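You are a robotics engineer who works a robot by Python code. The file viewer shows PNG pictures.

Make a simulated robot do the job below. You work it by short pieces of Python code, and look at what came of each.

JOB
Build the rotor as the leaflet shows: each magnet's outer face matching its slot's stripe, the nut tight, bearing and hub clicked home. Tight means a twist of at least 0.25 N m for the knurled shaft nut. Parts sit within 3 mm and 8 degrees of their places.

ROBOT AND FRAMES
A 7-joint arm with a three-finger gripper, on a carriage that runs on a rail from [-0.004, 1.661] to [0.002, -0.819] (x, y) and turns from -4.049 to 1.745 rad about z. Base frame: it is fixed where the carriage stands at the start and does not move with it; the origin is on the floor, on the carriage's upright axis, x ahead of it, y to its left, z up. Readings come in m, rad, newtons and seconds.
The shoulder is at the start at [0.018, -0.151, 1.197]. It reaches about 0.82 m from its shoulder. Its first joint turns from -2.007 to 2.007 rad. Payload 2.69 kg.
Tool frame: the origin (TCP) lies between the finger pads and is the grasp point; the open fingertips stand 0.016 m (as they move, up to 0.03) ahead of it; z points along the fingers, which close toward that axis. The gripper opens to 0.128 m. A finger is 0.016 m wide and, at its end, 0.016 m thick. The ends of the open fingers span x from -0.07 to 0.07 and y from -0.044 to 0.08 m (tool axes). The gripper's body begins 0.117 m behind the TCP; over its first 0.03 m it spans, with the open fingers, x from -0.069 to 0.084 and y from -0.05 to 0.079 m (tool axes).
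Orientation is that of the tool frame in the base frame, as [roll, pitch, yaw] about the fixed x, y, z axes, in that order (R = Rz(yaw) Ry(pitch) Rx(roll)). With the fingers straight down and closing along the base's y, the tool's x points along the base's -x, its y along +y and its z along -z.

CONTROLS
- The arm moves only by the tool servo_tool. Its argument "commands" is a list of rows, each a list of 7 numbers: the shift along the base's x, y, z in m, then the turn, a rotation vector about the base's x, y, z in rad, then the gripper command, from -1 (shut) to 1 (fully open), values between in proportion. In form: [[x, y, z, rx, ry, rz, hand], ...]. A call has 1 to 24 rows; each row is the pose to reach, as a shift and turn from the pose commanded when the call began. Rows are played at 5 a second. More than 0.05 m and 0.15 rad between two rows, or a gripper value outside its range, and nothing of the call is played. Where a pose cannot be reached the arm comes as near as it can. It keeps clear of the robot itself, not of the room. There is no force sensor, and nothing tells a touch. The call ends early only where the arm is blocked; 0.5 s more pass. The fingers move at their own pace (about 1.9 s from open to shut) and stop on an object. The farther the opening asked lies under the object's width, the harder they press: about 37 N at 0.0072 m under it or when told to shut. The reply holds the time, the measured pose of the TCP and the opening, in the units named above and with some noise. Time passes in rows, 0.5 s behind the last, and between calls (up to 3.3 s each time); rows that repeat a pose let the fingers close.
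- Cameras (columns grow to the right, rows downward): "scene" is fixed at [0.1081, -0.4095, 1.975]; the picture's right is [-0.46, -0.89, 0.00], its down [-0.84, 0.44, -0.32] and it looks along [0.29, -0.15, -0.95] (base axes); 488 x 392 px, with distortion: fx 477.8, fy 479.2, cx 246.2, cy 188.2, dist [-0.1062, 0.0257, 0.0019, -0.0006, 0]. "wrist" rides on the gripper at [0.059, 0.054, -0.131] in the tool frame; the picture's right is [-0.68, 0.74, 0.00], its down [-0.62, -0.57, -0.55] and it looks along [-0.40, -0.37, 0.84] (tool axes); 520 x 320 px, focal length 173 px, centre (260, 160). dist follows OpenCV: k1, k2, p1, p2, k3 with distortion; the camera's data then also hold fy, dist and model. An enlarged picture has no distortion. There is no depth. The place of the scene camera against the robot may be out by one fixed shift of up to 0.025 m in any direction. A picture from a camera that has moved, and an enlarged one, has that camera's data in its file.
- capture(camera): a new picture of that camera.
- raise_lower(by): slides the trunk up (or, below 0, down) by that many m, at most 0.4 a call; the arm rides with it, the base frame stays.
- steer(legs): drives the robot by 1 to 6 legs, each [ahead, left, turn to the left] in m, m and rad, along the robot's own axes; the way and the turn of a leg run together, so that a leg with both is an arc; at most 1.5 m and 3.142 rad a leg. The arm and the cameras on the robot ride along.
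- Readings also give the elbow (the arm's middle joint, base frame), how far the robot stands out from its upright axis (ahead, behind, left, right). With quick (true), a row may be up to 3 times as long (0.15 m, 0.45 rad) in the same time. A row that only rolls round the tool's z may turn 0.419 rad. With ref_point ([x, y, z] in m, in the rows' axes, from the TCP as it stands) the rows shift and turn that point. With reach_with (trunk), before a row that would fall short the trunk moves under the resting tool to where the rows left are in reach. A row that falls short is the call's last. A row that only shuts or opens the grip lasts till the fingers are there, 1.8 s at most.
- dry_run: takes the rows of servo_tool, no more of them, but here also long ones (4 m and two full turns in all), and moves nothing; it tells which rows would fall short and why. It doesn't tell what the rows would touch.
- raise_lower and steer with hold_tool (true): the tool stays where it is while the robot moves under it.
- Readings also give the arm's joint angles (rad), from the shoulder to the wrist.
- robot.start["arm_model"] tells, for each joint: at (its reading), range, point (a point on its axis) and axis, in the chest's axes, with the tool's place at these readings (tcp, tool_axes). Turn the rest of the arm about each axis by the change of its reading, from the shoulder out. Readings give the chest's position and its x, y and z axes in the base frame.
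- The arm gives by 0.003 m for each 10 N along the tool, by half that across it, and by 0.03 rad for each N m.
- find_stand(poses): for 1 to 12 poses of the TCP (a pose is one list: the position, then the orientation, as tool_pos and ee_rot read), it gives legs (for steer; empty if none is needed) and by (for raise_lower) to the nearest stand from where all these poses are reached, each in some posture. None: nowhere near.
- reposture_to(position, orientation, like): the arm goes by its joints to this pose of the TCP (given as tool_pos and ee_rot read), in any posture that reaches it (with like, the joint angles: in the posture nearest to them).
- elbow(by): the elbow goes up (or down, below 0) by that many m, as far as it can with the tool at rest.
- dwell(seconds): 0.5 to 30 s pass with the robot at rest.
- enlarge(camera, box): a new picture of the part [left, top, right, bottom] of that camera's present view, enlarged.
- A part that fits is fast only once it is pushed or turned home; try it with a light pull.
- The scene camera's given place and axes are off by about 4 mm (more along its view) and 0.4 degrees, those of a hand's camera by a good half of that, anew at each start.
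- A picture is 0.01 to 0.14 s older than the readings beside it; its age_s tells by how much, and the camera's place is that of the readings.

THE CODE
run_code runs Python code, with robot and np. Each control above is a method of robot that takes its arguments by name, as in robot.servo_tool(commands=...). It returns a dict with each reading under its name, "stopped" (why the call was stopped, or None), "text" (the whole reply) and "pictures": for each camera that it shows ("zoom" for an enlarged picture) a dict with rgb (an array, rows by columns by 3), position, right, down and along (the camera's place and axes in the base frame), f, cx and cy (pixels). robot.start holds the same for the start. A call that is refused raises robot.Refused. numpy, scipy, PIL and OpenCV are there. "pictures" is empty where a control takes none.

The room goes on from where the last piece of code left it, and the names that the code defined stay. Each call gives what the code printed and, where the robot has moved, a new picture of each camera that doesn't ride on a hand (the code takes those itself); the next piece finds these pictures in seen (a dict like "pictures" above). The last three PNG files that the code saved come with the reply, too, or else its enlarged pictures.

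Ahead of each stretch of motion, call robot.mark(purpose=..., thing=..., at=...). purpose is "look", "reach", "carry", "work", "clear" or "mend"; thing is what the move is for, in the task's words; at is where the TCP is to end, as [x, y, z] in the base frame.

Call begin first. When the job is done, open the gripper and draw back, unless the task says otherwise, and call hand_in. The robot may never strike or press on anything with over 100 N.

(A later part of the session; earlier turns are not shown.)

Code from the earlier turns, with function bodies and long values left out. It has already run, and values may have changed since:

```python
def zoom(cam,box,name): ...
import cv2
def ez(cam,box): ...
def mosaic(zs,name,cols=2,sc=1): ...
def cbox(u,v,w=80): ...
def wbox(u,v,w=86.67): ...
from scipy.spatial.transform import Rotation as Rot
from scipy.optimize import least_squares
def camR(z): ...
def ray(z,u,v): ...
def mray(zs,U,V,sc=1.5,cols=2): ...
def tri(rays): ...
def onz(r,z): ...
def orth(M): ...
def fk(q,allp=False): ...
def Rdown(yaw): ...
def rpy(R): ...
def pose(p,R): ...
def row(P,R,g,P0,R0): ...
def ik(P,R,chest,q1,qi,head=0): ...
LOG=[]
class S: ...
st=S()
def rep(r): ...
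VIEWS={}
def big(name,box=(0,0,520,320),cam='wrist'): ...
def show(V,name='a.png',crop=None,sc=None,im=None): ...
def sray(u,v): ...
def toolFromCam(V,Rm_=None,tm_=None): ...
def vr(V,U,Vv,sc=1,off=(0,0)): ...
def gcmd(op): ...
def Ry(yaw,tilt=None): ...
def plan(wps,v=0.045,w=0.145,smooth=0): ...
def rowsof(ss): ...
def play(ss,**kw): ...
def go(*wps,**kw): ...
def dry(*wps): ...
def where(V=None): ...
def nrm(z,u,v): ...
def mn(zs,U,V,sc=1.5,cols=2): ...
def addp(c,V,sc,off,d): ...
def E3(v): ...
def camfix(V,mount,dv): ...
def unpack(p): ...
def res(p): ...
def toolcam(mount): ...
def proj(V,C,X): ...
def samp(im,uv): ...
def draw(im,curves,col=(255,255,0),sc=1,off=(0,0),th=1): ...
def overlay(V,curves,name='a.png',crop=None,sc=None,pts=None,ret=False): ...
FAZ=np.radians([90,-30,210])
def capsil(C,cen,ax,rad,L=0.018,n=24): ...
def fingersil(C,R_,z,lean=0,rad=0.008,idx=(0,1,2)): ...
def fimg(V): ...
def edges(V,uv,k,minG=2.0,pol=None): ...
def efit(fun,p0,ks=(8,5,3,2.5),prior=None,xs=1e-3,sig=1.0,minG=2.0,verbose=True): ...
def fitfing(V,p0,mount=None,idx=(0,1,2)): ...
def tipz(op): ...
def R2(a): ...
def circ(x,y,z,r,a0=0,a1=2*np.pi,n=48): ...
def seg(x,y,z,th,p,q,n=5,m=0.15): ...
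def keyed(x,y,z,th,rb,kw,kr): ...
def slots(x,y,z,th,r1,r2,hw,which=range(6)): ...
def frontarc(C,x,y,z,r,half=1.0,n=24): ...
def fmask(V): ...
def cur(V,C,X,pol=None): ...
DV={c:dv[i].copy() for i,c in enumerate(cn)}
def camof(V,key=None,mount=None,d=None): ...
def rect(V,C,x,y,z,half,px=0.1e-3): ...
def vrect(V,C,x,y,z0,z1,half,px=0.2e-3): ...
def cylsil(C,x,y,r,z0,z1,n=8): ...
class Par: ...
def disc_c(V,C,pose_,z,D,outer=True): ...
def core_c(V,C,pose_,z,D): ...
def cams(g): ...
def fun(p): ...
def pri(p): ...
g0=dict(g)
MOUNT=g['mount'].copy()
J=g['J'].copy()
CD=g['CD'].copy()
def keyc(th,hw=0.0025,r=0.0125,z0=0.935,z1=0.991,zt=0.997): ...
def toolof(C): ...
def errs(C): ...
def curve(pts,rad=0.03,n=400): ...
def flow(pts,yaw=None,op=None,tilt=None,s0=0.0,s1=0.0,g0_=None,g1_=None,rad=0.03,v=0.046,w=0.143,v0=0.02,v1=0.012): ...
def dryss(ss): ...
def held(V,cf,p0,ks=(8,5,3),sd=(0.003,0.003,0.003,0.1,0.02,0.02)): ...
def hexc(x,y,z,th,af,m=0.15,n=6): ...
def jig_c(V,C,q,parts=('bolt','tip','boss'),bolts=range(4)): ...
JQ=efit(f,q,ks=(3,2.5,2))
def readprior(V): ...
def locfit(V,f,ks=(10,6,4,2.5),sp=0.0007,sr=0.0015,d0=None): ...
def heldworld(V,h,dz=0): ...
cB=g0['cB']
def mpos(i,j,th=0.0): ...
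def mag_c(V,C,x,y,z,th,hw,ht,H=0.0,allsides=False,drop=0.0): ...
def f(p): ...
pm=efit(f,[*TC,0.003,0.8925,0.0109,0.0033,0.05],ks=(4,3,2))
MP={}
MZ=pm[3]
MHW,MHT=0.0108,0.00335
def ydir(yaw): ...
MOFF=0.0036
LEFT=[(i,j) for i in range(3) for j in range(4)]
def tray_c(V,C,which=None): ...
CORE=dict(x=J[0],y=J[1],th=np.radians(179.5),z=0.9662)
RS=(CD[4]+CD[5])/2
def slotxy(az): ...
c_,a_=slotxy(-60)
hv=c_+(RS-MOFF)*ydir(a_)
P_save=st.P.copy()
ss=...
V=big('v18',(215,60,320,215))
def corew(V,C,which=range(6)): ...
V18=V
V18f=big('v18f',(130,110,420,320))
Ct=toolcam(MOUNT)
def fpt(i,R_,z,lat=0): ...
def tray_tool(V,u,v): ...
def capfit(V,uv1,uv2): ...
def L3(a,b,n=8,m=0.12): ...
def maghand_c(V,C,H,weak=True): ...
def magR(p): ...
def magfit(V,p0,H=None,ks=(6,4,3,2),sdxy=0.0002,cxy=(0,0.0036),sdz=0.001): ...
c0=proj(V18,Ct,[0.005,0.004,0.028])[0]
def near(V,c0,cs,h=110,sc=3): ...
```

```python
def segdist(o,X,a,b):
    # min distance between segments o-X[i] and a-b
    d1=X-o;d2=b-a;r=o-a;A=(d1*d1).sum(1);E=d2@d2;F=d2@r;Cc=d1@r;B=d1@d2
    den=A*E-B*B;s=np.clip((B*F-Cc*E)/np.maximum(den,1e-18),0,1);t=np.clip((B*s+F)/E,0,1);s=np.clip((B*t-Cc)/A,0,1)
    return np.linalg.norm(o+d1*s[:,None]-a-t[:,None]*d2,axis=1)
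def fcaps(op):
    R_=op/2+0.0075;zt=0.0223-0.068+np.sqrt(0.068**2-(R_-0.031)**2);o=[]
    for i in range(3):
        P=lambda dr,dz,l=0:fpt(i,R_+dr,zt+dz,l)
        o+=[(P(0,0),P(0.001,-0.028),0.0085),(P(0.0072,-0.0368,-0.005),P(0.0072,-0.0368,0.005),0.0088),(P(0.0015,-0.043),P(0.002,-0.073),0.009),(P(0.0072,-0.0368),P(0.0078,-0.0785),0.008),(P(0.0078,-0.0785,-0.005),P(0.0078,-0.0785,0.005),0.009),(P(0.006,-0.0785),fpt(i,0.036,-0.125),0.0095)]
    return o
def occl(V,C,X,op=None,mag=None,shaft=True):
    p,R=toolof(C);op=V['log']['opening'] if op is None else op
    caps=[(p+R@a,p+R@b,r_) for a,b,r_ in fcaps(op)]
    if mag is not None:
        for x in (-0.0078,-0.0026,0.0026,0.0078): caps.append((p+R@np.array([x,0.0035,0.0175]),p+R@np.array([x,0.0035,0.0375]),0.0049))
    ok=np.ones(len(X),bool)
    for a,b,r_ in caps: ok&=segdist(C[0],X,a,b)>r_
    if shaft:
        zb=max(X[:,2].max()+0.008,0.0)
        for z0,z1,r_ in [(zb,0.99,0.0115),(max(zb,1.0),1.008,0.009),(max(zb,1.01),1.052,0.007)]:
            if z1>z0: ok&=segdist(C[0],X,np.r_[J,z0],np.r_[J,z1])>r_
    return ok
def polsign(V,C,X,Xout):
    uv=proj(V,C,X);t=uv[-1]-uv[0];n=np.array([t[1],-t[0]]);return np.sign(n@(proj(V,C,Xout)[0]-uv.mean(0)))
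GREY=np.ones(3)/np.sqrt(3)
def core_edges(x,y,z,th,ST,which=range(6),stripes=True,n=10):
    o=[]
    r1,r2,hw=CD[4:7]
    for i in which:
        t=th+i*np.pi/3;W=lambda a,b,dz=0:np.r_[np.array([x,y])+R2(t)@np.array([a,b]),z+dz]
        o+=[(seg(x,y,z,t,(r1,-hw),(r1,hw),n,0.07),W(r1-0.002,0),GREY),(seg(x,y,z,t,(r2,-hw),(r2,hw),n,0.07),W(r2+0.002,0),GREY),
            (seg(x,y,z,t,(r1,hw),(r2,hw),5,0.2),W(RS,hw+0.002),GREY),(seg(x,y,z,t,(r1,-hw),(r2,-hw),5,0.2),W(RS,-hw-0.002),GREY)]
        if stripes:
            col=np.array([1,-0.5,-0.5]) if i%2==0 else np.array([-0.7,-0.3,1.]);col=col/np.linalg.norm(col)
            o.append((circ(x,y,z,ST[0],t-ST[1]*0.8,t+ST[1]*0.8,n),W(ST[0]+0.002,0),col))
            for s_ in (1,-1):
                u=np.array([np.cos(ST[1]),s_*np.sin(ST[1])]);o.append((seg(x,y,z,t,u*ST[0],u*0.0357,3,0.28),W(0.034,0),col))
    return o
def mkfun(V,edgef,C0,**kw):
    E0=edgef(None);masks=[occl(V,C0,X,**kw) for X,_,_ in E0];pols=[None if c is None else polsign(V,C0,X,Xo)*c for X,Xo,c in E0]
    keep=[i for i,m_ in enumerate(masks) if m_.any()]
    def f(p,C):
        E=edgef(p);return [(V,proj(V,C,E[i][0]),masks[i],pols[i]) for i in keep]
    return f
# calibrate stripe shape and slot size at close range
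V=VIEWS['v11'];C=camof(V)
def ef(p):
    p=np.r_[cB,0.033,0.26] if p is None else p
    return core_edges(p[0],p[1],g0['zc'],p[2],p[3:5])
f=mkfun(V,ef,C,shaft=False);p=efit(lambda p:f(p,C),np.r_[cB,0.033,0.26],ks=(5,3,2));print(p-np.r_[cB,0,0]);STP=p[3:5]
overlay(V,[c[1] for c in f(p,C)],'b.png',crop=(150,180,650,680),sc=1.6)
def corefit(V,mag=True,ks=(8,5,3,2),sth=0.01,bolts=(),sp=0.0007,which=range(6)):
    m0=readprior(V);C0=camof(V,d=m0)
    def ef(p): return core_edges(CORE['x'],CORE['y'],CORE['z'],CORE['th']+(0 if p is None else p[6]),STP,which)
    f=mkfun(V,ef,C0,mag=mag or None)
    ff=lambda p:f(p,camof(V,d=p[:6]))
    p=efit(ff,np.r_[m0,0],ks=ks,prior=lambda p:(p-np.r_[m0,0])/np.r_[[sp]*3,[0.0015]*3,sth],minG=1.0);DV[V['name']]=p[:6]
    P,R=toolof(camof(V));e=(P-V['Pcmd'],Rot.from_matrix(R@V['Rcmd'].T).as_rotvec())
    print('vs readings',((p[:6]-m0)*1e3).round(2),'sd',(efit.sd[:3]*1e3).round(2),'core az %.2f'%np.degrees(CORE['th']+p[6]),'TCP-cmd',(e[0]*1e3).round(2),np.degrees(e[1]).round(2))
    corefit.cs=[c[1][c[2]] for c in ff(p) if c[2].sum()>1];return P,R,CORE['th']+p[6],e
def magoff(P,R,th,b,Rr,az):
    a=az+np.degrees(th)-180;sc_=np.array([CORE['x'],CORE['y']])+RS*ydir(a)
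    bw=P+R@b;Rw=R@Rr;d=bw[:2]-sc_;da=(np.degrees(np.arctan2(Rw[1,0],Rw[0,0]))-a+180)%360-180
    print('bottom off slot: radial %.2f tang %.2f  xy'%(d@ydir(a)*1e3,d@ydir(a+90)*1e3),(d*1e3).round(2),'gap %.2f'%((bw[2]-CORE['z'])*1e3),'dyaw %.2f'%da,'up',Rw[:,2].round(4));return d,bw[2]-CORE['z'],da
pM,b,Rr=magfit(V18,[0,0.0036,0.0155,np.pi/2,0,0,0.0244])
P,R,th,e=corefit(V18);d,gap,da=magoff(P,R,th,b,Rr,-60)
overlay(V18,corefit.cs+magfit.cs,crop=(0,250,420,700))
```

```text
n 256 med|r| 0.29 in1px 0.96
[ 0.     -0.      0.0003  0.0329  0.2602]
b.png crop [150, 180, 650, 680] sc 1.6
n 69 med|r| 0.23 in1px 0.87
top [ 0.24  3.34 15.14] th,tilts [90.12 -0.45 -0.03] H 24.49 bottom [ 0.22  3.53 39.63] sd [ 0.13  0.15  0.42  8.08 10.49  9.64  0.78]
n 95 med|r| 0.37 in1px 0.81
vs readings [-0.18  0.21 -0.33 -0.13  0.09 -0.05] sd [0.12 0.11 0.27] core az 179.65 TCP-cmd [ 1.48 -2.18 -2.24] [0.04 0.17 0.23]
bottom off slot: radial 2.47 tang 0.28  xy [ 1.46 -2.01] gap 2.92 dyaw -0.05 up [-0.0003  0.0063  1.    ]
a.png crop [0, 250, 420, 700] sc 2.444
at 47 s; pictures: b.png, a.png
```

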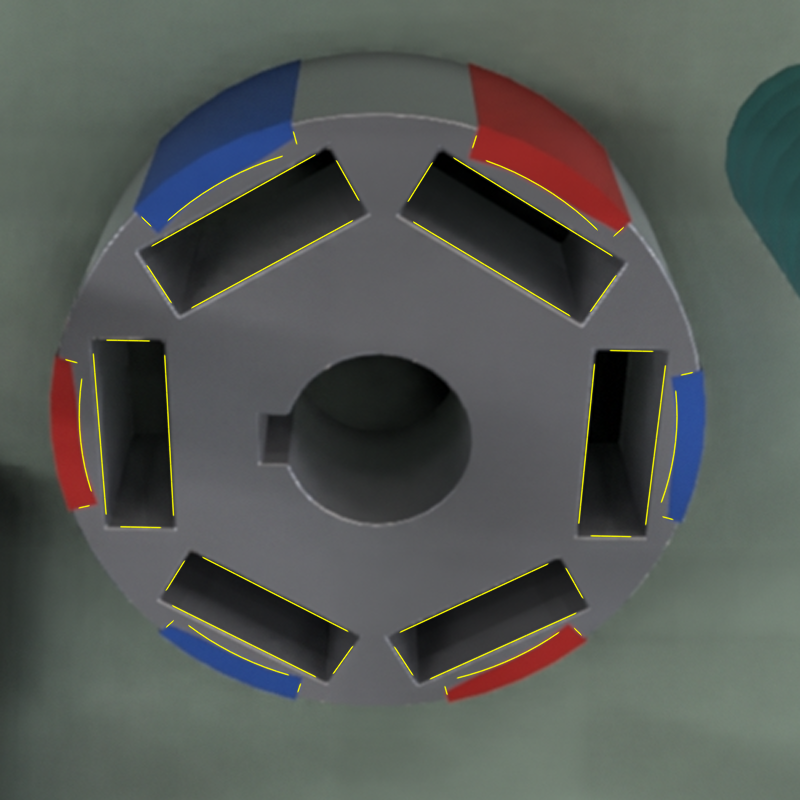

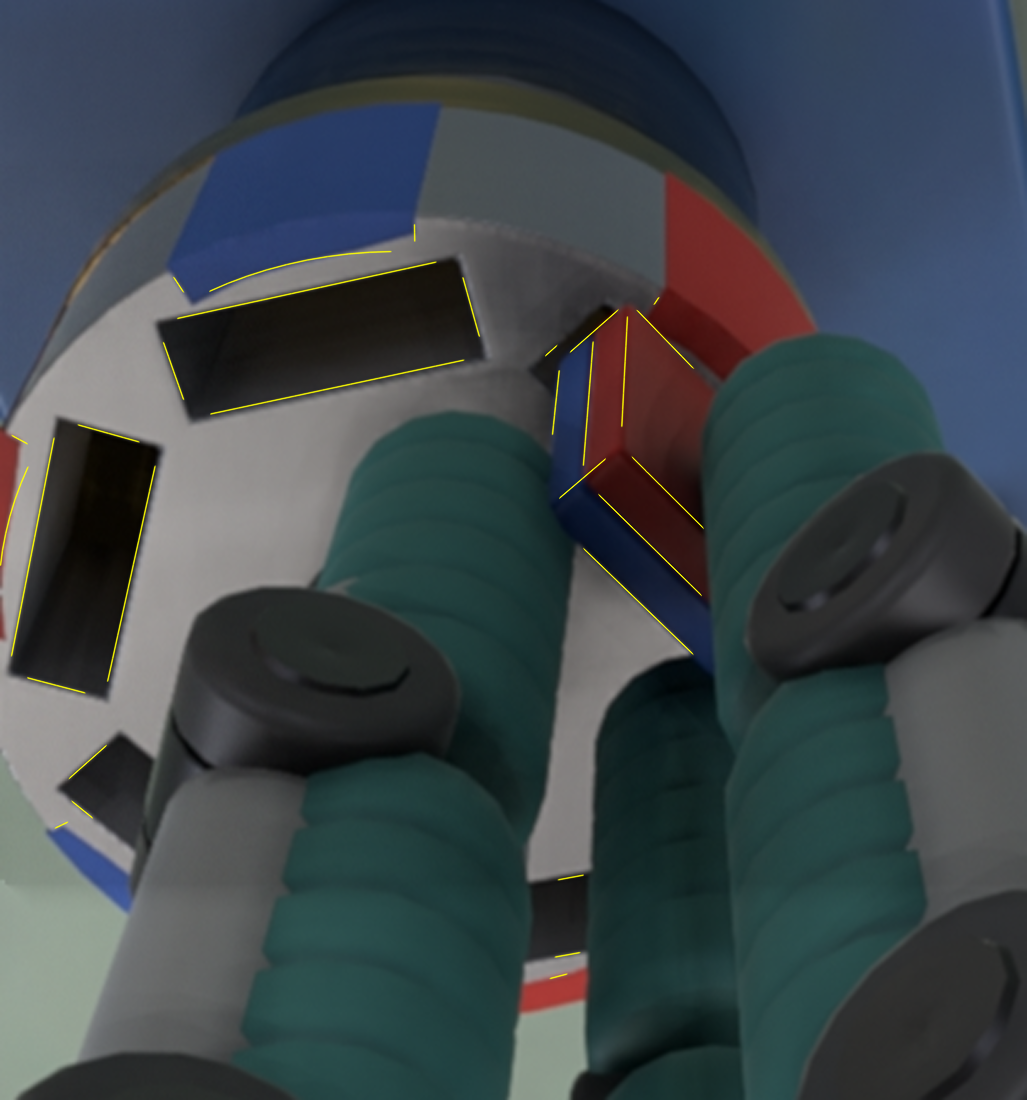

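```python
V=VIEWS['v11'];C=camof(V)
def rectl(V,C,x,y,z,th,x0,x1,y0,y1,px=0.04e-3):
    a=np.arange(x1,x0,-px)-px/2;b_=np.arange(y1,y0,-px)-px/2
    Q=np.stack(np.broadcast_arrays(a[:,None],b_[None,:]),-1).reshape(-1,2)@R2(th).T+[x,y]
    uv=proj(V,C,np.c_[Q,np.full(len(Q),z)]).reshape(len(a),len(b_),2).astype(np.float32)-0.5
    im=cv2.remap(V['rgb'],uv[...,0],uv[...,1],cv2.INTER_CUBIC)
    for r_ in np.arange(np.ceil(x0*1e3),x1*1e3):
        j=int((x1-r_*1e-3)/px);cv2.line(im,(0,j),(10,j),(255,255,0));cv2.putText(im,'%d'%r_,(12,j+4),0,0.35,(255,255,0))
    return im
mosaic([rectl(V,C,cB[0],cB[1],g0['zc'],cB[2]+i*np.pi/3,0.021,0.037,-0.014,0.014) for i in range(6)],'a.png',2)
```

```text
at 47 s; pictures: a.png
```

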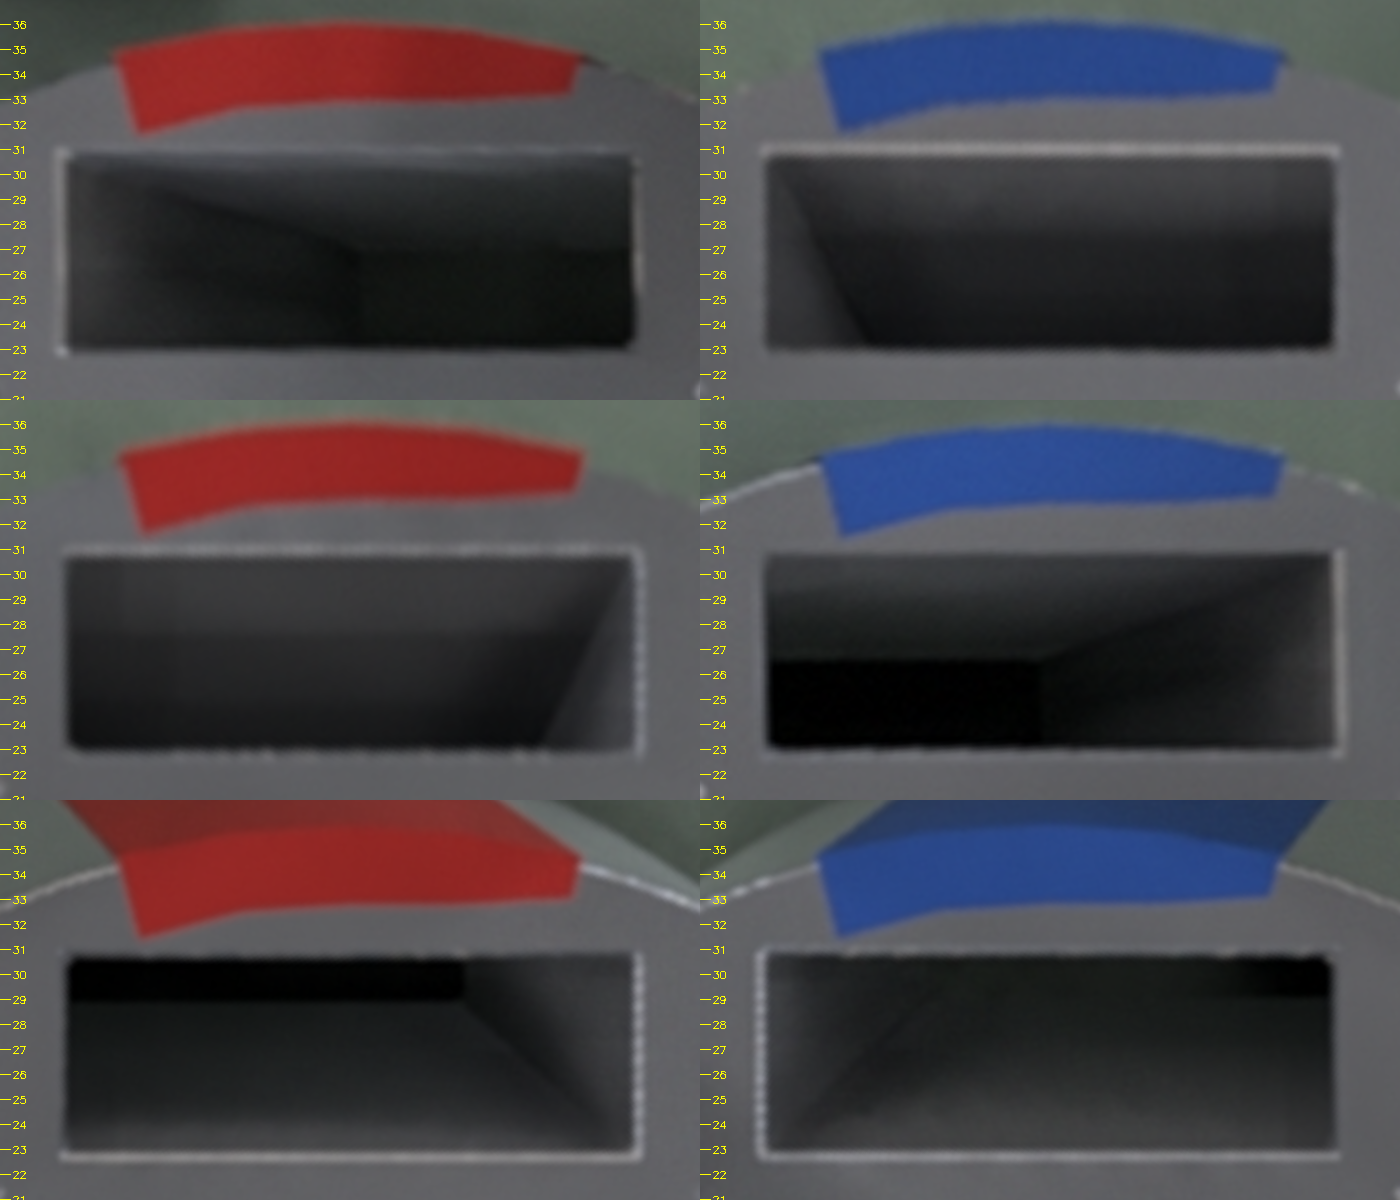

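```python
CD[4:7]=[0.02300,0.03077,0.01135];RS=(CD[4]+CD[5])/2
def core_edges(x,y,z,th,ST=None,which=range(6),stripes=True,n=10):
    o=[];r1,r2,hw=CD[4:7]
    for i in which:
        t=th+i*np.pi/3;W=lambda a,b,dz=0:np.r_[np.array([x,y])+R2(t)@np.array([a,b]),z+dz]
        o+=[(seg(x,y,z,t,(r1,-hw),(r1,hw),n,0.07),W(r1-0.002,0),GREY),(seg(x,y,z,t,(r2,-hw),(r2,hw),n,0.07),W(r2+0.002,0),GREY),
            (seg(x,y,z,t,(r1,hw),(r2,hw),5,0.2),W(RS,hw+0.002),GREY),(seg(x,y,z,t,(r1,-hw),(r2,-hw),5,0.2),W(RS,-hw-0.002),GREY)]
        if stripes:
            col=np.array([1,-0.5,-0.5]) if i%2==0 else np.array([-0.7,-0.3,1.]);col=col/np.linalg.norm(col);zz=z+0.0001
            o+=[(seg(x,y,zz,t,(0.03288,0.001),(0.03312,-0.0086),5,0.1),W(0.035,-0.004),col),(seg(x,y,zz,t,(0.0315,0.00845),(0.0326,0.0045),3,0.25),W(0.034,0.007),col),
                (seg(x,y,zz,t,(0.0315,0.00848),(0.0348,0.00935),3,0.28),W(0.033,0.006),col)]
    return o
P,R,th,e=corefit(V18);d,gap,da=magoff(P,R,th,b,Rr,-60)
r=go(dict(d=[-d[0],-d[1],-0.0007]))
V=big('v19',(215,95,290,190));where(V)
pM,b,Rr=magfit(V,pM);P,R,th,e=corefit(V);d,gap,da=magoff(P,R,th,b,Rr,-60)
overlay(V,corefit.cs+magfit.cs)
```

```text
n 90 med|r| 0.27 in1px 0.94
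vs readings [-0.03  0.14 -0.06  0.    0.16 -0.07] sd [0.12 0.12 0.28] core az 179.66 TCP-cmd [ 1.62 -2.24 -1.97] [0.05 0.18 0.23]
bottom off slot: radial 2.60 tang 0.37  xy [ 1.61 -2.08] gap 3.19 dyaw -0.06 up [-0.0002  0.0062  1.    ]
t 47.8 pos [0.4813, -0.628, 1.0099] rot [3.141, 0.001, 0.519] open 0.0139 q [-0.901, 1.246, 0.323, 1.782, -0.337, 1.218, 1.925] chest [0.002, -0.6253, 1.1183]  
err mm cam [-0.48 -3.22 -0.65] [0.03 0.07 0.26] read [ 0.39 -2.31 -0.4 ] [-0.06  0.03  0.24] fk [ 1.28 -1.62  0.86] [-0.07  0.01  0.19]
n 66 med|r| 0.28 in1px 0.89
top [ 0.22  3.4  15.04] th,tilts [89.79 -0.02 -0.18] H 24.73 bottom [ 0.15  3.4  39.76] sd [ 0.14  0.16  0.43  8.36 10.3   9.69  0.79]
n 109 med|r| 0.24 in1px 0.96
vs readings [ 0.49  1.13 -0.32  0.25 -0.02 -0.15] sd [0.11 0.09 0.25] core az 179.67 TCP-cmd [ 0.45 -1.65 -0.84] [-0.    0.05  0.24]
bottom off slot: radial -1.16 tang -0.74  xy [-1.22  0.64] gap 3.50 dyaw 0.27 up [0.0034 0.0018 1.    ]
a.png crop [0, 0, 520, 570] sc 1.93
at 48 s; pictures: scene, a.png
```

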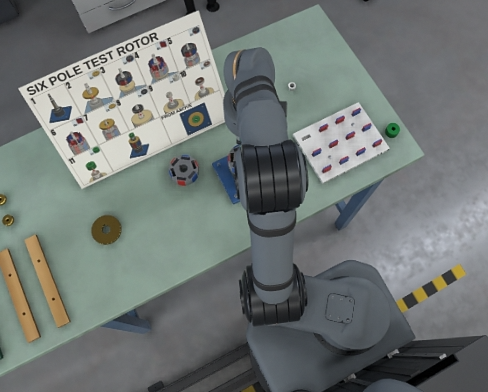

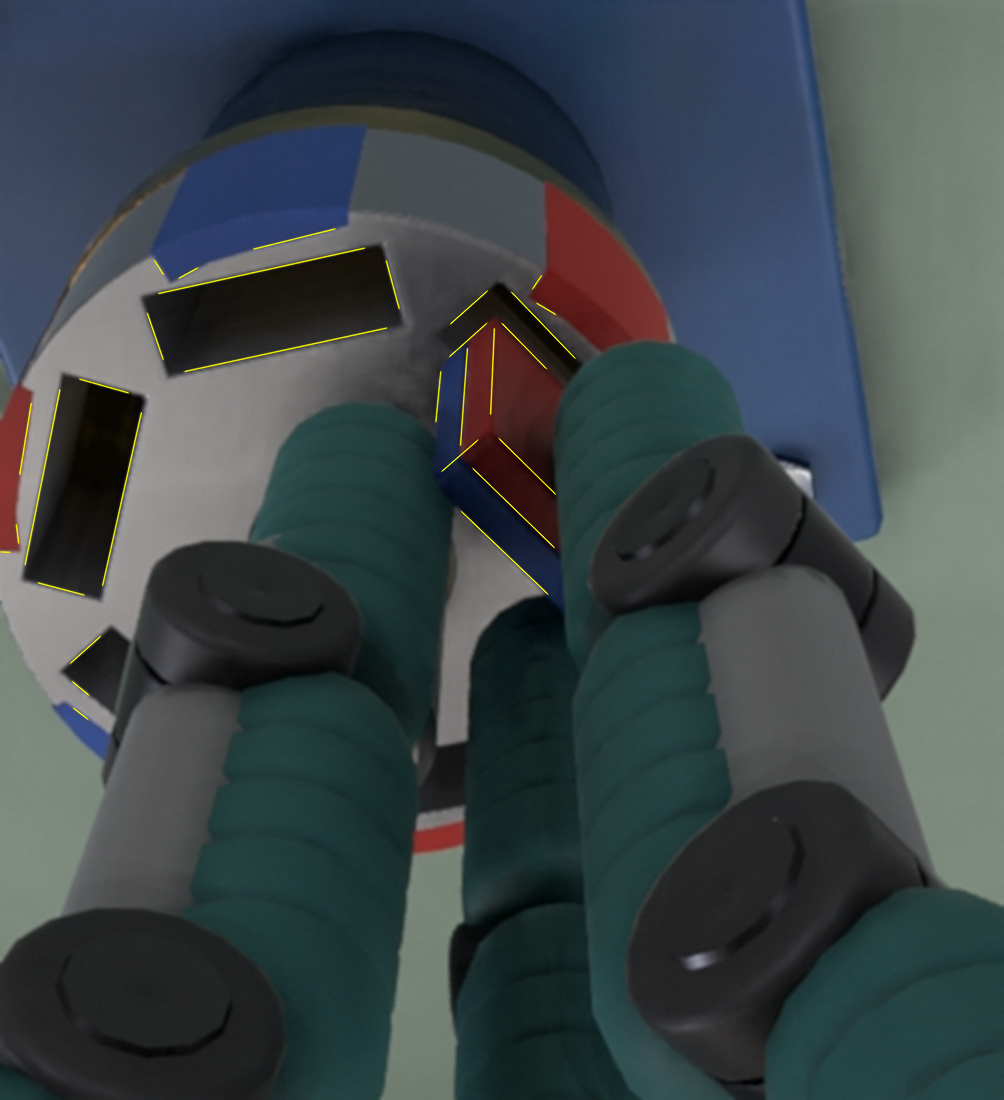

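```python
r=robot.dwell(seconds=1.0);rep(r)
V=big('v20',(215,95,290,190));where(V)
pM,b,Rr=magfit(V,pM);P,R,th,e=corefit(V);d,gap,da=magoff(P,R,th,b,Rr,-60)
print(r['text'])
mosaic([near(V,proj(V,Ct,[0.005,0.004,0.028])[0],corefit.cs+magfit.cs)],'a.png',1)
```

```text
t 48.8 pos [0.4816, -0.6282, 1.0098] rot [-3.14, 0.001, 0.519] open 0.0139 q [-0.901, 1.244, 0.325, 1.782, -0.337, 1.22, 1.923] chest [0.0022, -0.6255, 1.1183]  
err mm cam [-0.2  -3.42 -0.78] [0.06 0.11 0.3 ] read [ 0.69 -2.51 -0.5 ] [0.05 0.09 0.24] fk [ 1.13 -0.82  0.08] [0.04 0.2  0.36]
n 65 med|r| 0.26 in1px 0.94
top [ 0.25  3.41 15.03] th,tilts [89.71  0.09 -0.35] H 24.88 bottom [ 0.1   3.37 39.91] sd [ 0.14  0.16  0.43  8.25 10.11  9.46  0.8 ]
n 109 med|r| 0.22 in1px 0.93
vs readings [ 0.47  1.21 -0.3   0.21 -0.07 -0.14] sd [0.11 0.09 0.24] core az 179.65 TCP-cmd [ 0.71 -1.76 -0.94] [0.07 0.1  0.26]
bottom off slot: radial -1.02 tang -0.62  xy [-1.04  0.58] gap 3.24 dyaw 0.39 up [0.0078 0.0005 1.    ]
time: 48.8
tool_pos: [0.4816, -0.6282, 1.0098]
ee_rot: [-3.14, 0.001, 0.519]
opening: 0.0139
joint angles: [-0.901, 1.244, 0.325, 1.782, -0.337, 1.22, 1.923]
elbow: [0.2799, -0.5483, 1.3823]
trunk travel left (down, up): [-0.734, 0.256]
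robot x, y, heading: [0.0027, -0.6237, -0.022]
stands out: [0.585, 0.219, 2.499, 0.405]
chest position: [0.0022, -0.6255, 1.1183]
chest axes: [[0.9998, -0.0186, 0.0], [0.0186, 0.9998, 0.0], [0.0, 0.0, 1.0]]
at 49 s; pictures: scene, a.png
```

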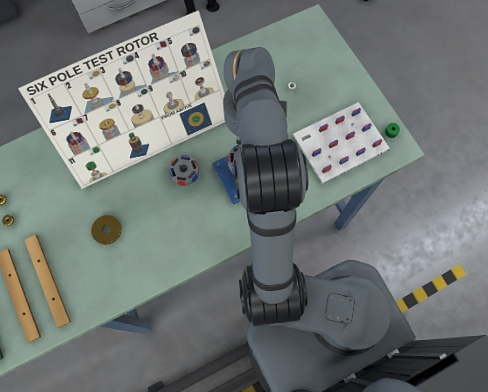

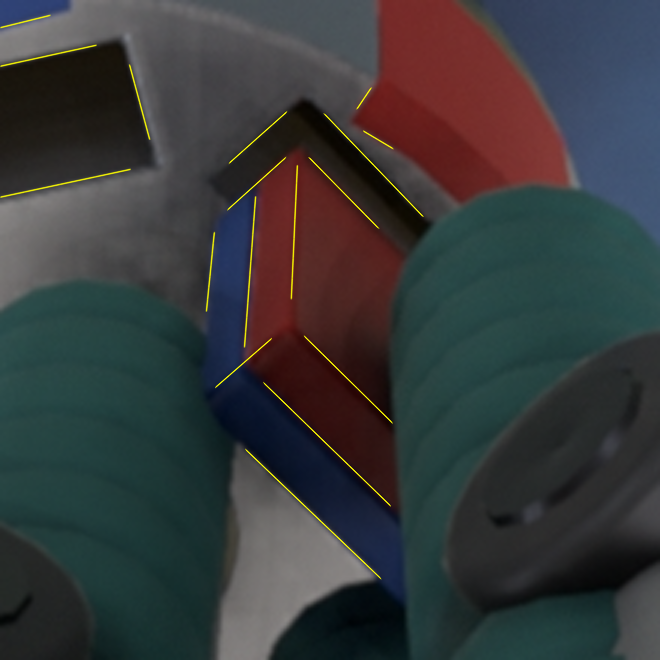

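```python
MH=0.0246
r=go(dict(d=[-d[0],-d[1],-0.0017],yaw=st.yaw-0.2),dict(n=1))
V=big('v21',(215,95,290,190));where(V)
pM,b,Rr=magfit(V,pM,H=MH);P,R,th,e=corefit(V);d,gap,da=magoff(P,R,th,b,Rr,-60)
mosaic([near(V,proj(V,Ct,[0.005,0.004,0.028])[0],corefit.cs+magfit.cs)],'a.png',1)
```

```text
t 49.4 pos [0.4836, -0.6283, 1.0083] rot [-3.14, 0.001, 0.51] open 0.0139 q [-0.901, 1.246, 0.332, 1.782, -0.335, 1.213, 1.934] chest [0.0021, -0.6255, 1.1183]  
err mm cam [ 0.66 -2.58 -1.58] [0.11 0.17 0.03] read [ 1.65 -2.02 -0.3 ] [ 0.05  0.09 -0.08] fk [ 0.51 -1.25 -0.58] [ 0.05  0.27 -0.05]
n 65 med|r| 0.16 in1px 0.88
top [ 0.25  3.36 15.05] th,tilts [89.95 -0.56 -0.08] H 24.6 bottom [ 0.22  3.6  39.65] sd [0.14 0.15 0.41 7.58 3.75 4.92 1.  ]
n 97 med|r| 0.23 in1px 0.93
vs readings [-0.53  0.65 -0.47 -0.04  0.01 -0.05] sd [0.11 0.11 0.26] core az 179.68 TCP-cmd [ 0.63 -1.66 -1.41] [ 0.08  0.13 -0.03]
bottom off slot: radial 0.10 tang 0.04  xy [ 0.09 -0.06] gap 1.33 dyaw -0.36 up [-0.0012  0.0079  1.    ]
at 49 s; pictures: scene, a.png
```

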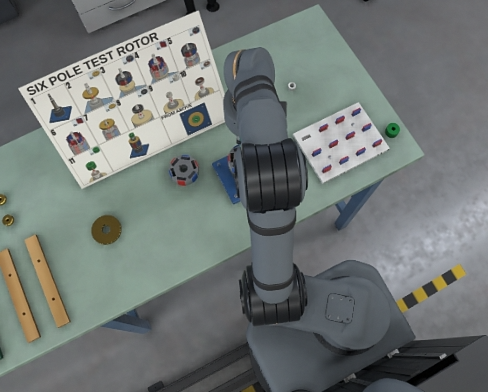

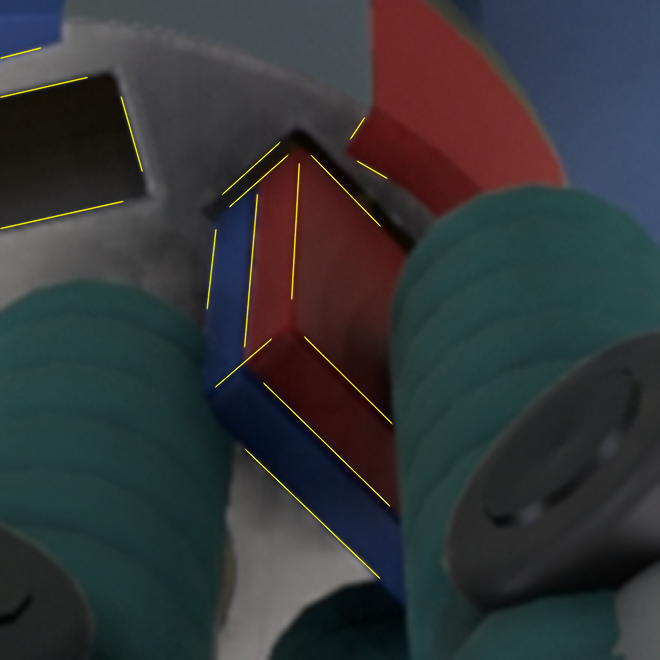

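```python
r=go(dict(d=[0,0,-0.003],n=2),dict(d=[0,0,-0.0083],n=3))
V=big('v22',(215,95,290,190));where(V)
P,R,th,e=corefit(V);d,gap,da=magoff(P,R,th,b,Rr,-60)
Ctm=(Rr.T@(Ct[0]-pM[:3]),Rr.T@Ct[1])
mosaic([near(V,proj(V,Ct,[0.005,0.004,0.028])[0],[]),near(V,proj(V,Ct,[0.005,0.004,0.028])[0],corefit.cs+[c[1] for c in maghand_c(V,Ctm,MH)])],'a.png',2)
```

```text
t 50.7 pos [0.4818, -0.628, 0.9954] rot [3.141, 0.001, 0.51] open 0.0139 q [-0.995, 1.347, 0.389, 1.747, -0.326, 1.18, 1.937] chest [0.0033, -0.6254, 1.1208]  
err mm cam [-1.86 -2.47 -0.62] [-0.02  0.09  0.03] read [-0.15 -1.72 -1.9 ] [-0.06  0.03 -0.08] fk [1.87 0.   0.66] [-0.12  0.05  0.06]
n 91 med|r| 0.27 in1px 0.85
vs readings [1.07 0.64 0.24 0.25 0.09 0.01] sd [0.1  0.09 0.24] core az 179.18 TCP-cmd [ 0.06 -1.46 -1.02] [-0.03  0.07 -0.03]
bottom off slot: radial -0.28 tang -0.12  xy [-0.24  0.18] gap -9.57 dyaw 0.14 up [-0.0023  0.0097  1.    ]
at 51 s; pictures: scene, a.png
```

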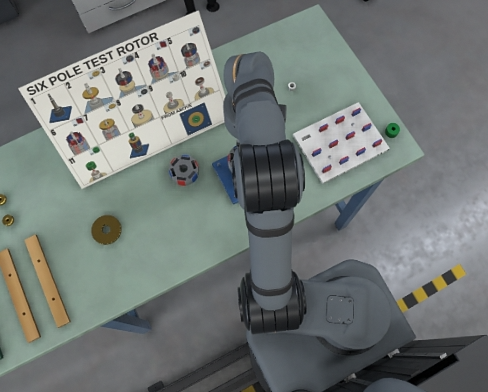

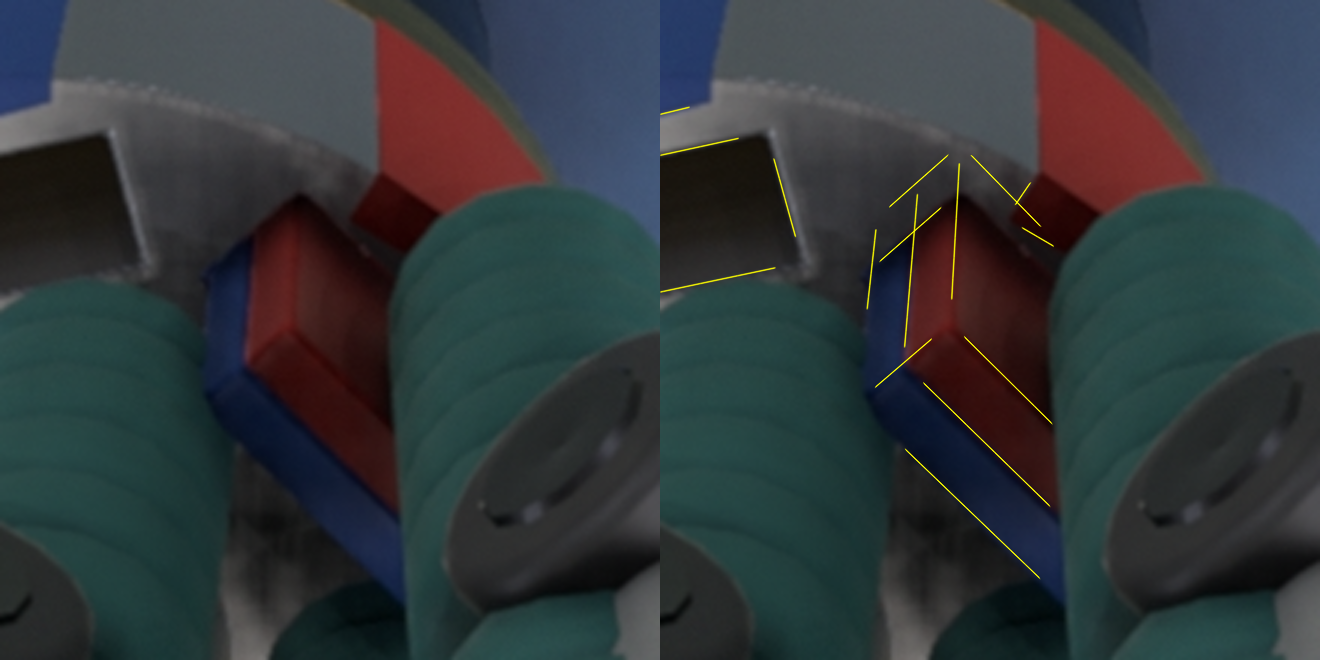

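```python
robot.mark(purpose='clear',thing='magnet',at=[*st.P[:2],1.02])
r=go(dict(op=0.026))
V=big('v23',(215,95,290,190));where(V)
P,R,th,e=corefit(V,mag=False,which=(0,1,3,4,5))
overlay(V,corefit.cs)
```

```text
t 51.5 pos [0.4816, -0.6277, 0.9953] rot [3.141, 0.001, 0.51] open 0.0263 q [-0.993, 1.347, 0.389, 1.747, -0.325, 1.18, 1.937] chest [0.0031, -0.6252, 1.1208]  
err mm cam [-2.03 -2.28 -0.64] [-0.02  0.08  0.04] read [-0.35 -1.42 -2.  ] [-0.06  0.03 -0.08] fk [ 1.78 -0.4   0.76] [-0.09  0.02 -0.08]
n 58 med|r| 0.21 in1px 0.91
vs readings [1.12 0.62 0.19 0.07 0.29 0.03] sd [0.11 0.12 0.26] core az 179.13 TCP-cmd [-0.07 -1.24 -1.13] [-0.03  0.07 -0.02]
a.png crop [0, 0, 520, 570] sc 1.93
at 52 s; pictures: scene, a.png
```

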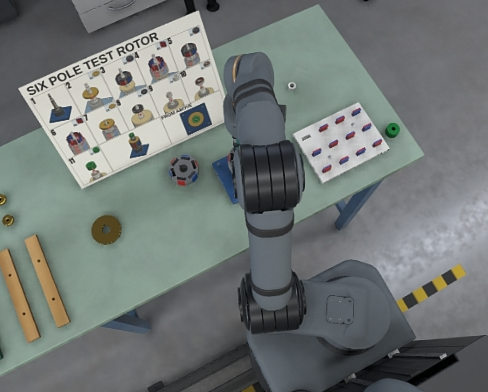

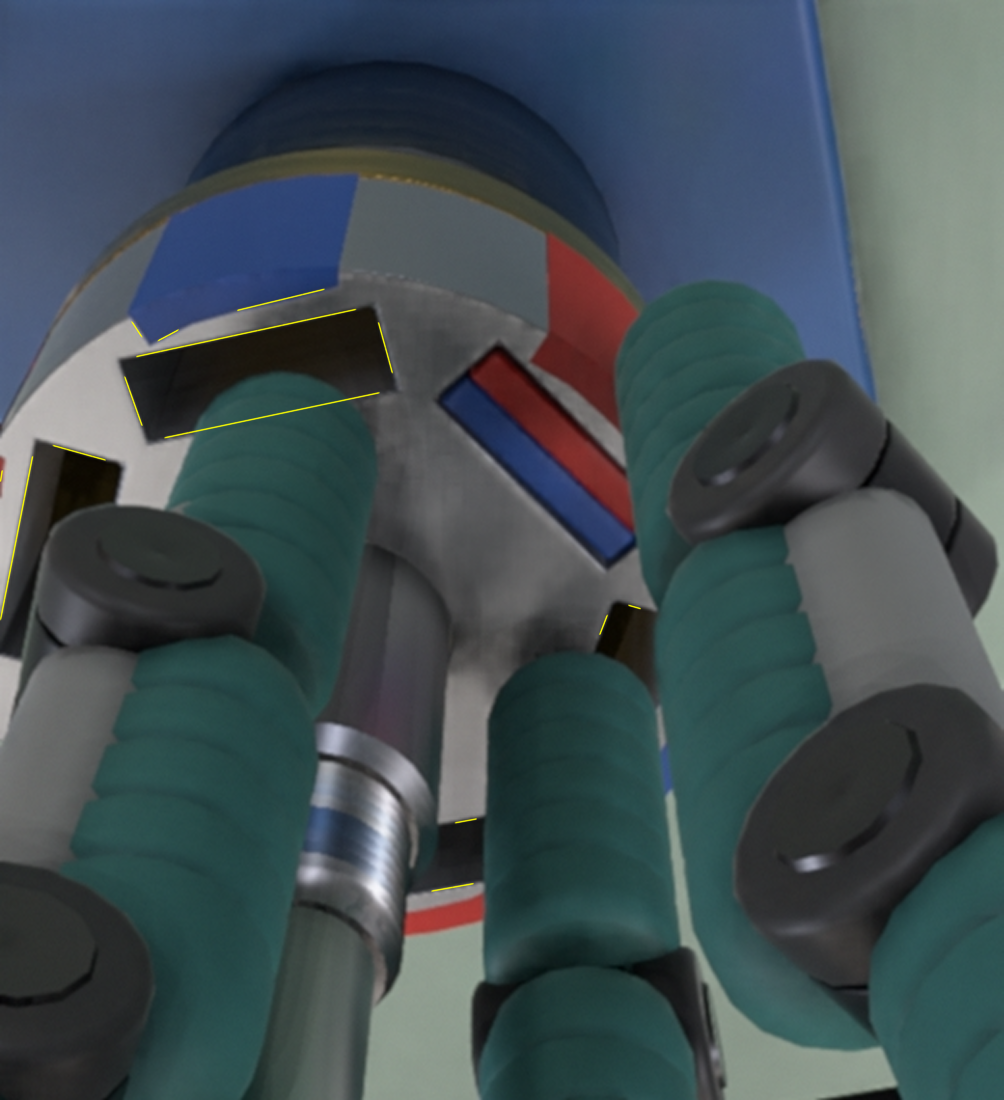

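```python
CORE['th']=np.radians(179.15);LEFT.remove((2,0));FILLED=[-60]
def S_(P,yaw): return np.r_[P,yaw,st.g,0,0,0]
for az in (-120,-124,-128,180):
    c_,a_=slotxy(az);hv=c_+(RS-MOFF)*ydir(a_);py=0 if az<0 else 180
    ss=[S_([0.5,-0.67,1.03],-50),S_([0.478,-0.84,0.98],py),S_([0.478,-0.84,0.908],py),S_([0.478,-0.84,0.98],py),S_([*(c_+0.08*ydir(a_)),1.035],a_),S_([*hv,1.01],a_),S_([*hv,0.996],a_)]
    if py==180: ss.insert(1,S_([0.49,-0.75,1.0],60))
    print(az,robot.dry_run(commands=rowsof(ss))['text'])
ch=np.array(LOG[-1]['chest position'])
for q1 in (-0.6,-0.8,-1.0,-1.2):
    c_,a_=slotxy(-120);hv=c_+(RS-MOFF)*ydir(a_)
    print(ik([*hv,0.996],Rdown(a_),ch,q1,np.array([0,1.3,0.39,1.75,-0.3,1.2,2.9]),head=-0.0186))
```

```text
-120 every row is in reach
-124 every row is in reach
-128 would fall short: row 7 (row 7: the arm would meet the robot's body; short by 0.006 m and 0.0 rad; another posture of the arm reaches the last pose; with reach_with the robot looks for a place from which the rows are in reach)
180 would fall short: row 3, 4, 5, 6, 7, 8 (row 3: joint 4, 7 at its end (1 is at the shoulder); short by 0.001 m and 0.052 rad; another posture of the arm reaches the last pose; with reach_with the robot looks for a place from which the rows are in reach)
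(array([-0.6   ,  0.9004,  0.1516,  2.1198, -0.2718,  1.0166,  3.0893]), np.float64(1.6288136763862455e-09))
(array([-0.8   ,  1.1558,  0.2335,  2.0019, -0.2851,  1.06  ,  3.0206]), np.float64(5.047160877886966e-08))
(array([-1.    ,  1.3847,  0.3252,  1.8604, -0.3039,  1.1201,  2.9728]), np.float64(3.856167328319175e-10))
(array([-1.2   ,  1.5921,  0.4234,  1.699 , -0.3287,  1.1969,  2.9407]), np.float64(2.842360043347046e-13))
at 52 s; pictures: scene
```

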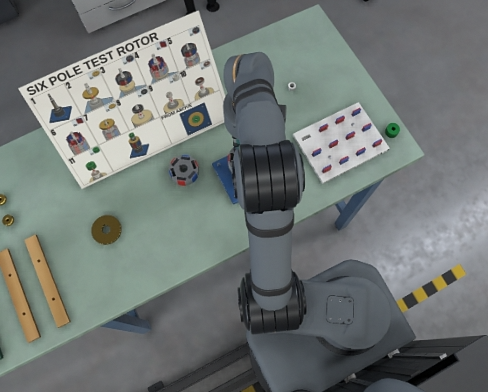

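```python
HD=-0.0186
def ikq(P,yaw,q1,guess=None):
    q,e=ik(P,Rdown(yaw),ch,q1,np.array([0,-q1*1.3,0.39,1.75,-0.3,1.2,np.radians(70-yaw)]) if guess is None else guess,head=HD);return q,e
for az in (-60,0,60,120,180,240):
    c_,a_=slotxy(az);hv=c_+(RS-MOFF)*ydir(a_)
    print(az,[ikq([*hv,z],a_,q1)[0][[3,6]].round(2).tolist() for z in (0.996,1.04) for q1 in (0.5,1.0)])
for k in [(0,0),(2,0),(0,3),(2,3)]:
    print(k,[ikq([*MP[k][:2],0.908],y,q1)[0][[3,6]].round(2).tolist() for y in (0,180) for q1 in (0.9,1.4)])
def fkw(q):
    a,b=fk(q);Rh=Rot.from_euler('z',HD).as_matrix();return Rh@a+ch,Rh@b
qa,_=ikq([0.47,-0.70,1.06],-30,-0.9);qb,_=ikq([0.44,-0.842,1.03],0,1.2)
for t in np.linspace(0,1,7):
    a,b=fkw(qa+(qb-qa)*t);print(a,b[:,2],round(np.degrees(np.arctan2(b[1,1],b[0,1]))))
print(qa,qb)
```

```text
-60 [[2.06, 2.62], [1.73, 2.68], [1.94, 2.55], [1.61, 2.61]]
0 [[1.98, 1.61], [1.62, 1.66], [1.87, 1.54], [1.5, 1.58]]
60 [[2.0, 0.64], [1.63, 0.67], [1.88, 0.57], [1.51, 0.6]]
120 [[2.09, -0.36], [1.74, -0.33], [1.98, -0.43], [1.63, -0.4]]
180 [[2.17, -1.45], [1.84, -1.39], [2.05, -1.52], [1.73, -1.46]]
240 [[2.15, -2.58], [1.84, -2.51], [2.04, -2.66], [1.72, -2.58]]
(0, 0) [[2.5, 1.27], [2.2, 1.38], [2.5, -1.87], [2.2, -1.77]]
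(2, 0) [[2.05, 1.26], [1.69, 1.3], [2.05, -1.88], [1.69, -1.84]]
(0, 3) [[2.2, 0.71], [2.0, 0.88], [2.2, -2.43], [2.0, -2.26]]
(2, 3) [[1.8, 0.81], [1.49, 0.9], [1.8, -2.33], [1.49, -2.24]]
[ 0.47 -0.7   1.06] [ 0.  0. -1.] -30
[ 0.5119 -0.7206  1.055 ] [-0.0007 -0.0004 -1.    ] -25
[ 0.5359 -0.7507  1.05  ] [-0.001  -0.0006 -1.    ] -20
[ 0.5396 -0.7841  1.045 ] [-0.0011 -0.0007 -1.    ] -15
[ 0.5231 -0.8144  1.04  ] [-0.0009 -0.0007 -1.    ] -10
[ 0.4884 -0.8353  1.035 ] [-0.0005 -0.0004 -1.    ] -5
[ 0.44  -0.842  1.03 ] [-0.  0. -1.] 0
[-0.9     1.4471  0.3488  1.5365 -0.4329  1.4918  1.0958] [ 1.2    -1.0097  0.2607  1.8025 -0.3529  1.2693  1.0091]
at 52 s; pictures: none, as the robot has not moved
```

```python
def hold(ss,n=1): return ss+[ss[-1].copy() for _ in range(n)]
def from_state(s):
    class K:
        def __enter__(k): k.sv=(st.P.copy(),st.yaw,st.g,st.tilt.copy());st.P=s[:3].copy();st.yaw=s[3];st.g=s[4];st.tilt=s[5:8].copy()
        def __exit__(k,*a): st.P,st.yaw,st.g,st.tilt=k.sv
    return K()
def tray_edges(which):
    o=[]
    for k in which:
        x,y=MP[k][:2];o.append((k,x,y))
    return o
def trayfit(V,ks=(10,6,4,2.5)):
    m0=readprior(V);C0=camof(V,d=m0)
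    def curves(k):
        x,y=MP[k][:2];th=pm[2];cl=R2(-th)@(C0[0][:2]-[x,y]);o=[seg(x,y,MZ,th,(0,-MHW),(0,MHW),8)]
        for s_ in (1,-1):
            if s_*cl[0]<MHT-0.002: o.append(seg(x,y,MZ,th,(s_*MHT,-MHW),(s_*MHT,MHW),8))
            if s_*cl[1]<MHW-0.002: o.append(seg(x,y,MZ,th,(-MHT,s_*MHW),(MHT,s_*MHW),4,0.2))
            else: o.append(L3((*(np.array([x,y])+R2(th)@[0,s_*MHW]),MZ),(*(np.array([x,y])+R2(th)@[0,s_*MHW]),0.877),6))
        return o
    Xs=[X for k in LEFT for X in curves(k)];ms=[occl(V,C0,X,shaft=False) for X in Xs]
    f=lambda C:[(V,proj(V,C,X),m_) for X,m_ in zip(Xs,ms) if m_.any()]
    e=locfit(V,f,ks=ks);trayfit.cs=[c[1][c[2]] for c in f(camof(V)) if c[2].sum()>1];return e
NV=[24]
def view(box):
    NV[0]+=1;return big('v%d'%NV[0],box)
def pick_xy(key,py): return MP[key][:2]-MOFF*ydir(py)
def grasp_mag(key,py):
    V=view((205,80,330,215));e=trayfit(V)
    assert np.abs(e[0]).max()<0.004
    m_=pick_xy(key,py);tgt=np.r_[m_-e[0][:2],0.9085-e[0][2]]
    ss=flow([tgt],v0=0.010,v1=0.004);ss+=plan([dict(P=tgt,op=0.006)])[-1:]
    r=play(ss);assert 0.012<r['opening']<0.016,r['opening']
    LEFT.remove(key);return V
def around(a0,a1,rad,z):
    """waypoints round the shaft from azimuth a0 to a1 (degrees, signed)"""
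    n=max(1,int(np.ceil(abs(a1-a0)/50)));rr=rad/np.cos(np.radians(abs(a1-a0)/n/2))
    return [[*(J+(rr if 0<i<n else rad)*ydir(a0+(a1-a0)*i/n)),z] for i in range(n+1)]
def way(az):
    az=(az+90)%360-90;return az  # tray is at -90; far side slots: 0,60 via +x; 120,180,240 via -x
def slot_path(az,z):
    if az in (-60,240): return [[*(J+0.085*ydir(az)),z]]
    if az in (0,180): return [[*(J+0.085*ydir(-35 if az==0 else 215)),z],[*(J+0.062*ydir(az)),z]]
    s_=1 if az==60 else -1;b0=0 if az==60 else 180
    return [[*(J+0.085*ydir(b0-35*s_)),z],[*(J+0.072*ydir(b0+15*s_)),z],[*(J+0.062*ydir(az)),z]]
def carry_mag(az):
    c_,a_=slotxy(az);hv=c_+(RS-MOFF)*ydir(a_);zc=CORE['z']
    robot.mark(purpose='carry',thing='magnet',at=[*hv,zc+0.030])
    ss=[np.r_[st.P+[0,0,d],st.yaw,st.g,st.tilt] for d in (0.004,0.011)]
    with from_state(ss[-1]):
        ss+=flow([st.P+[0,0,0.05]]+slot_path(az,zc+0.068)+[[*(hv+0.003*ydir(a_)),zc+0.056],[*hv,zc+0.0455]],yaw=a_,s0=0.02,s1=0.035,v0=0.012,v1=0.003,rad=0.025,v=0.04)
    ss=hold(ss,1);dryss(ss);return play(ss)
def look_mag(az,p0=None):
    V=view((215,95,295,190))
    pM,b,Rr=magfit(V,[0,0.0036,0.0153,np.pi/2,0,0,MH] if p0 is None else p0,H=MH);P,R,th,e=corefit(V);d,gap,da=magoff(P,R,th,b,Rr,az)
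    look_mag.im=near(V,proj(V,Ct,[0.005,0.004,0.028])[0],corefit.cs+magfit.cs,h=150,sc=1.6);look_mag.V=V
    return pM,b,Rr,d,gap,da,th,e
key=(2,1);m_=pick_xy(key,0)
ss=flow([[*st.P[:2],1.02],[0.50,-0.69,1.04]],yaw=-48,s0=0.05,v0=0.008,v1=0.02,rad=0.015);r=play(ss)
robot.mark(purpose='reach',thing='magnet',at=[*m_,0.908])
P=np.r_[m_,0.985];qb,_=ikq(P,0.1,1.2)
r=robot.reposture_to(position=P.tolist(),orientation=rpy(Rdown(0.1)).tolist(),like=qb.tolist());rep(r)
st.P=P;st.yaw=0.1;st.tilt=np.zeros(3);st.R=Rdown(0.1)
r=play(hold(flow([[*m_,0.932]],v0=0.02,v1=0.006)))
V=view((205,80,330,215));where(V);e=trayfit(V);overlay(V,trayfit.cs)
```

```text
t 52.8 pos [0.5015, -0.6912, 1.0402] rot [3.139, 0.002, 0.737] open 0.0263 q [-0.766, 1.23, 0.374, 1.581, -0.403, 1.403, 1.524] chest [0.0032, -0.6253, 1.1208]  
t 57.1 pos [0.4783, -0.8412, 0.9847] rot [-3.137, 0.002, 1.576] open 0.0263 q [1.203, -1.038, 0.442, 1.702, -0.325, 1.176, 1.065] chest [0.0021, -0.6258, 1.1176]  
t 58.0 pos [0.4782, -0.8423, 0.9325] rot [-3.136, 0.0, 1.573] open 0.0263 q [1.229, -1.068, 0.545, 1.775, -0.26, 0.965, 1.134] chest [0.0021, -0.626, 1.1177]  
err mm cam [ 1.1  -0.48 -0.13] [0.03 0.37 0.13] read [ 0.33 -0.51  0.5 ] [-0.    0.32  0.03] fk [-0.1  -1.29 -0.01] [-0.1   0.34  0.1 ]
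n 71 med|r| 0.14 in1px 1.00
vs readings [-0.63  0.39  0.03 -0.17 -0.04 -0.02] sd [0.09 0.14 0.28] TCP-cmd mm [ 0.09 -0.11  0.21] deg [0.   0.34 0.08]
a.png crop [0, 0, 750, 810] sc 1.358
at 58 s; pictures: scene, a.png
```

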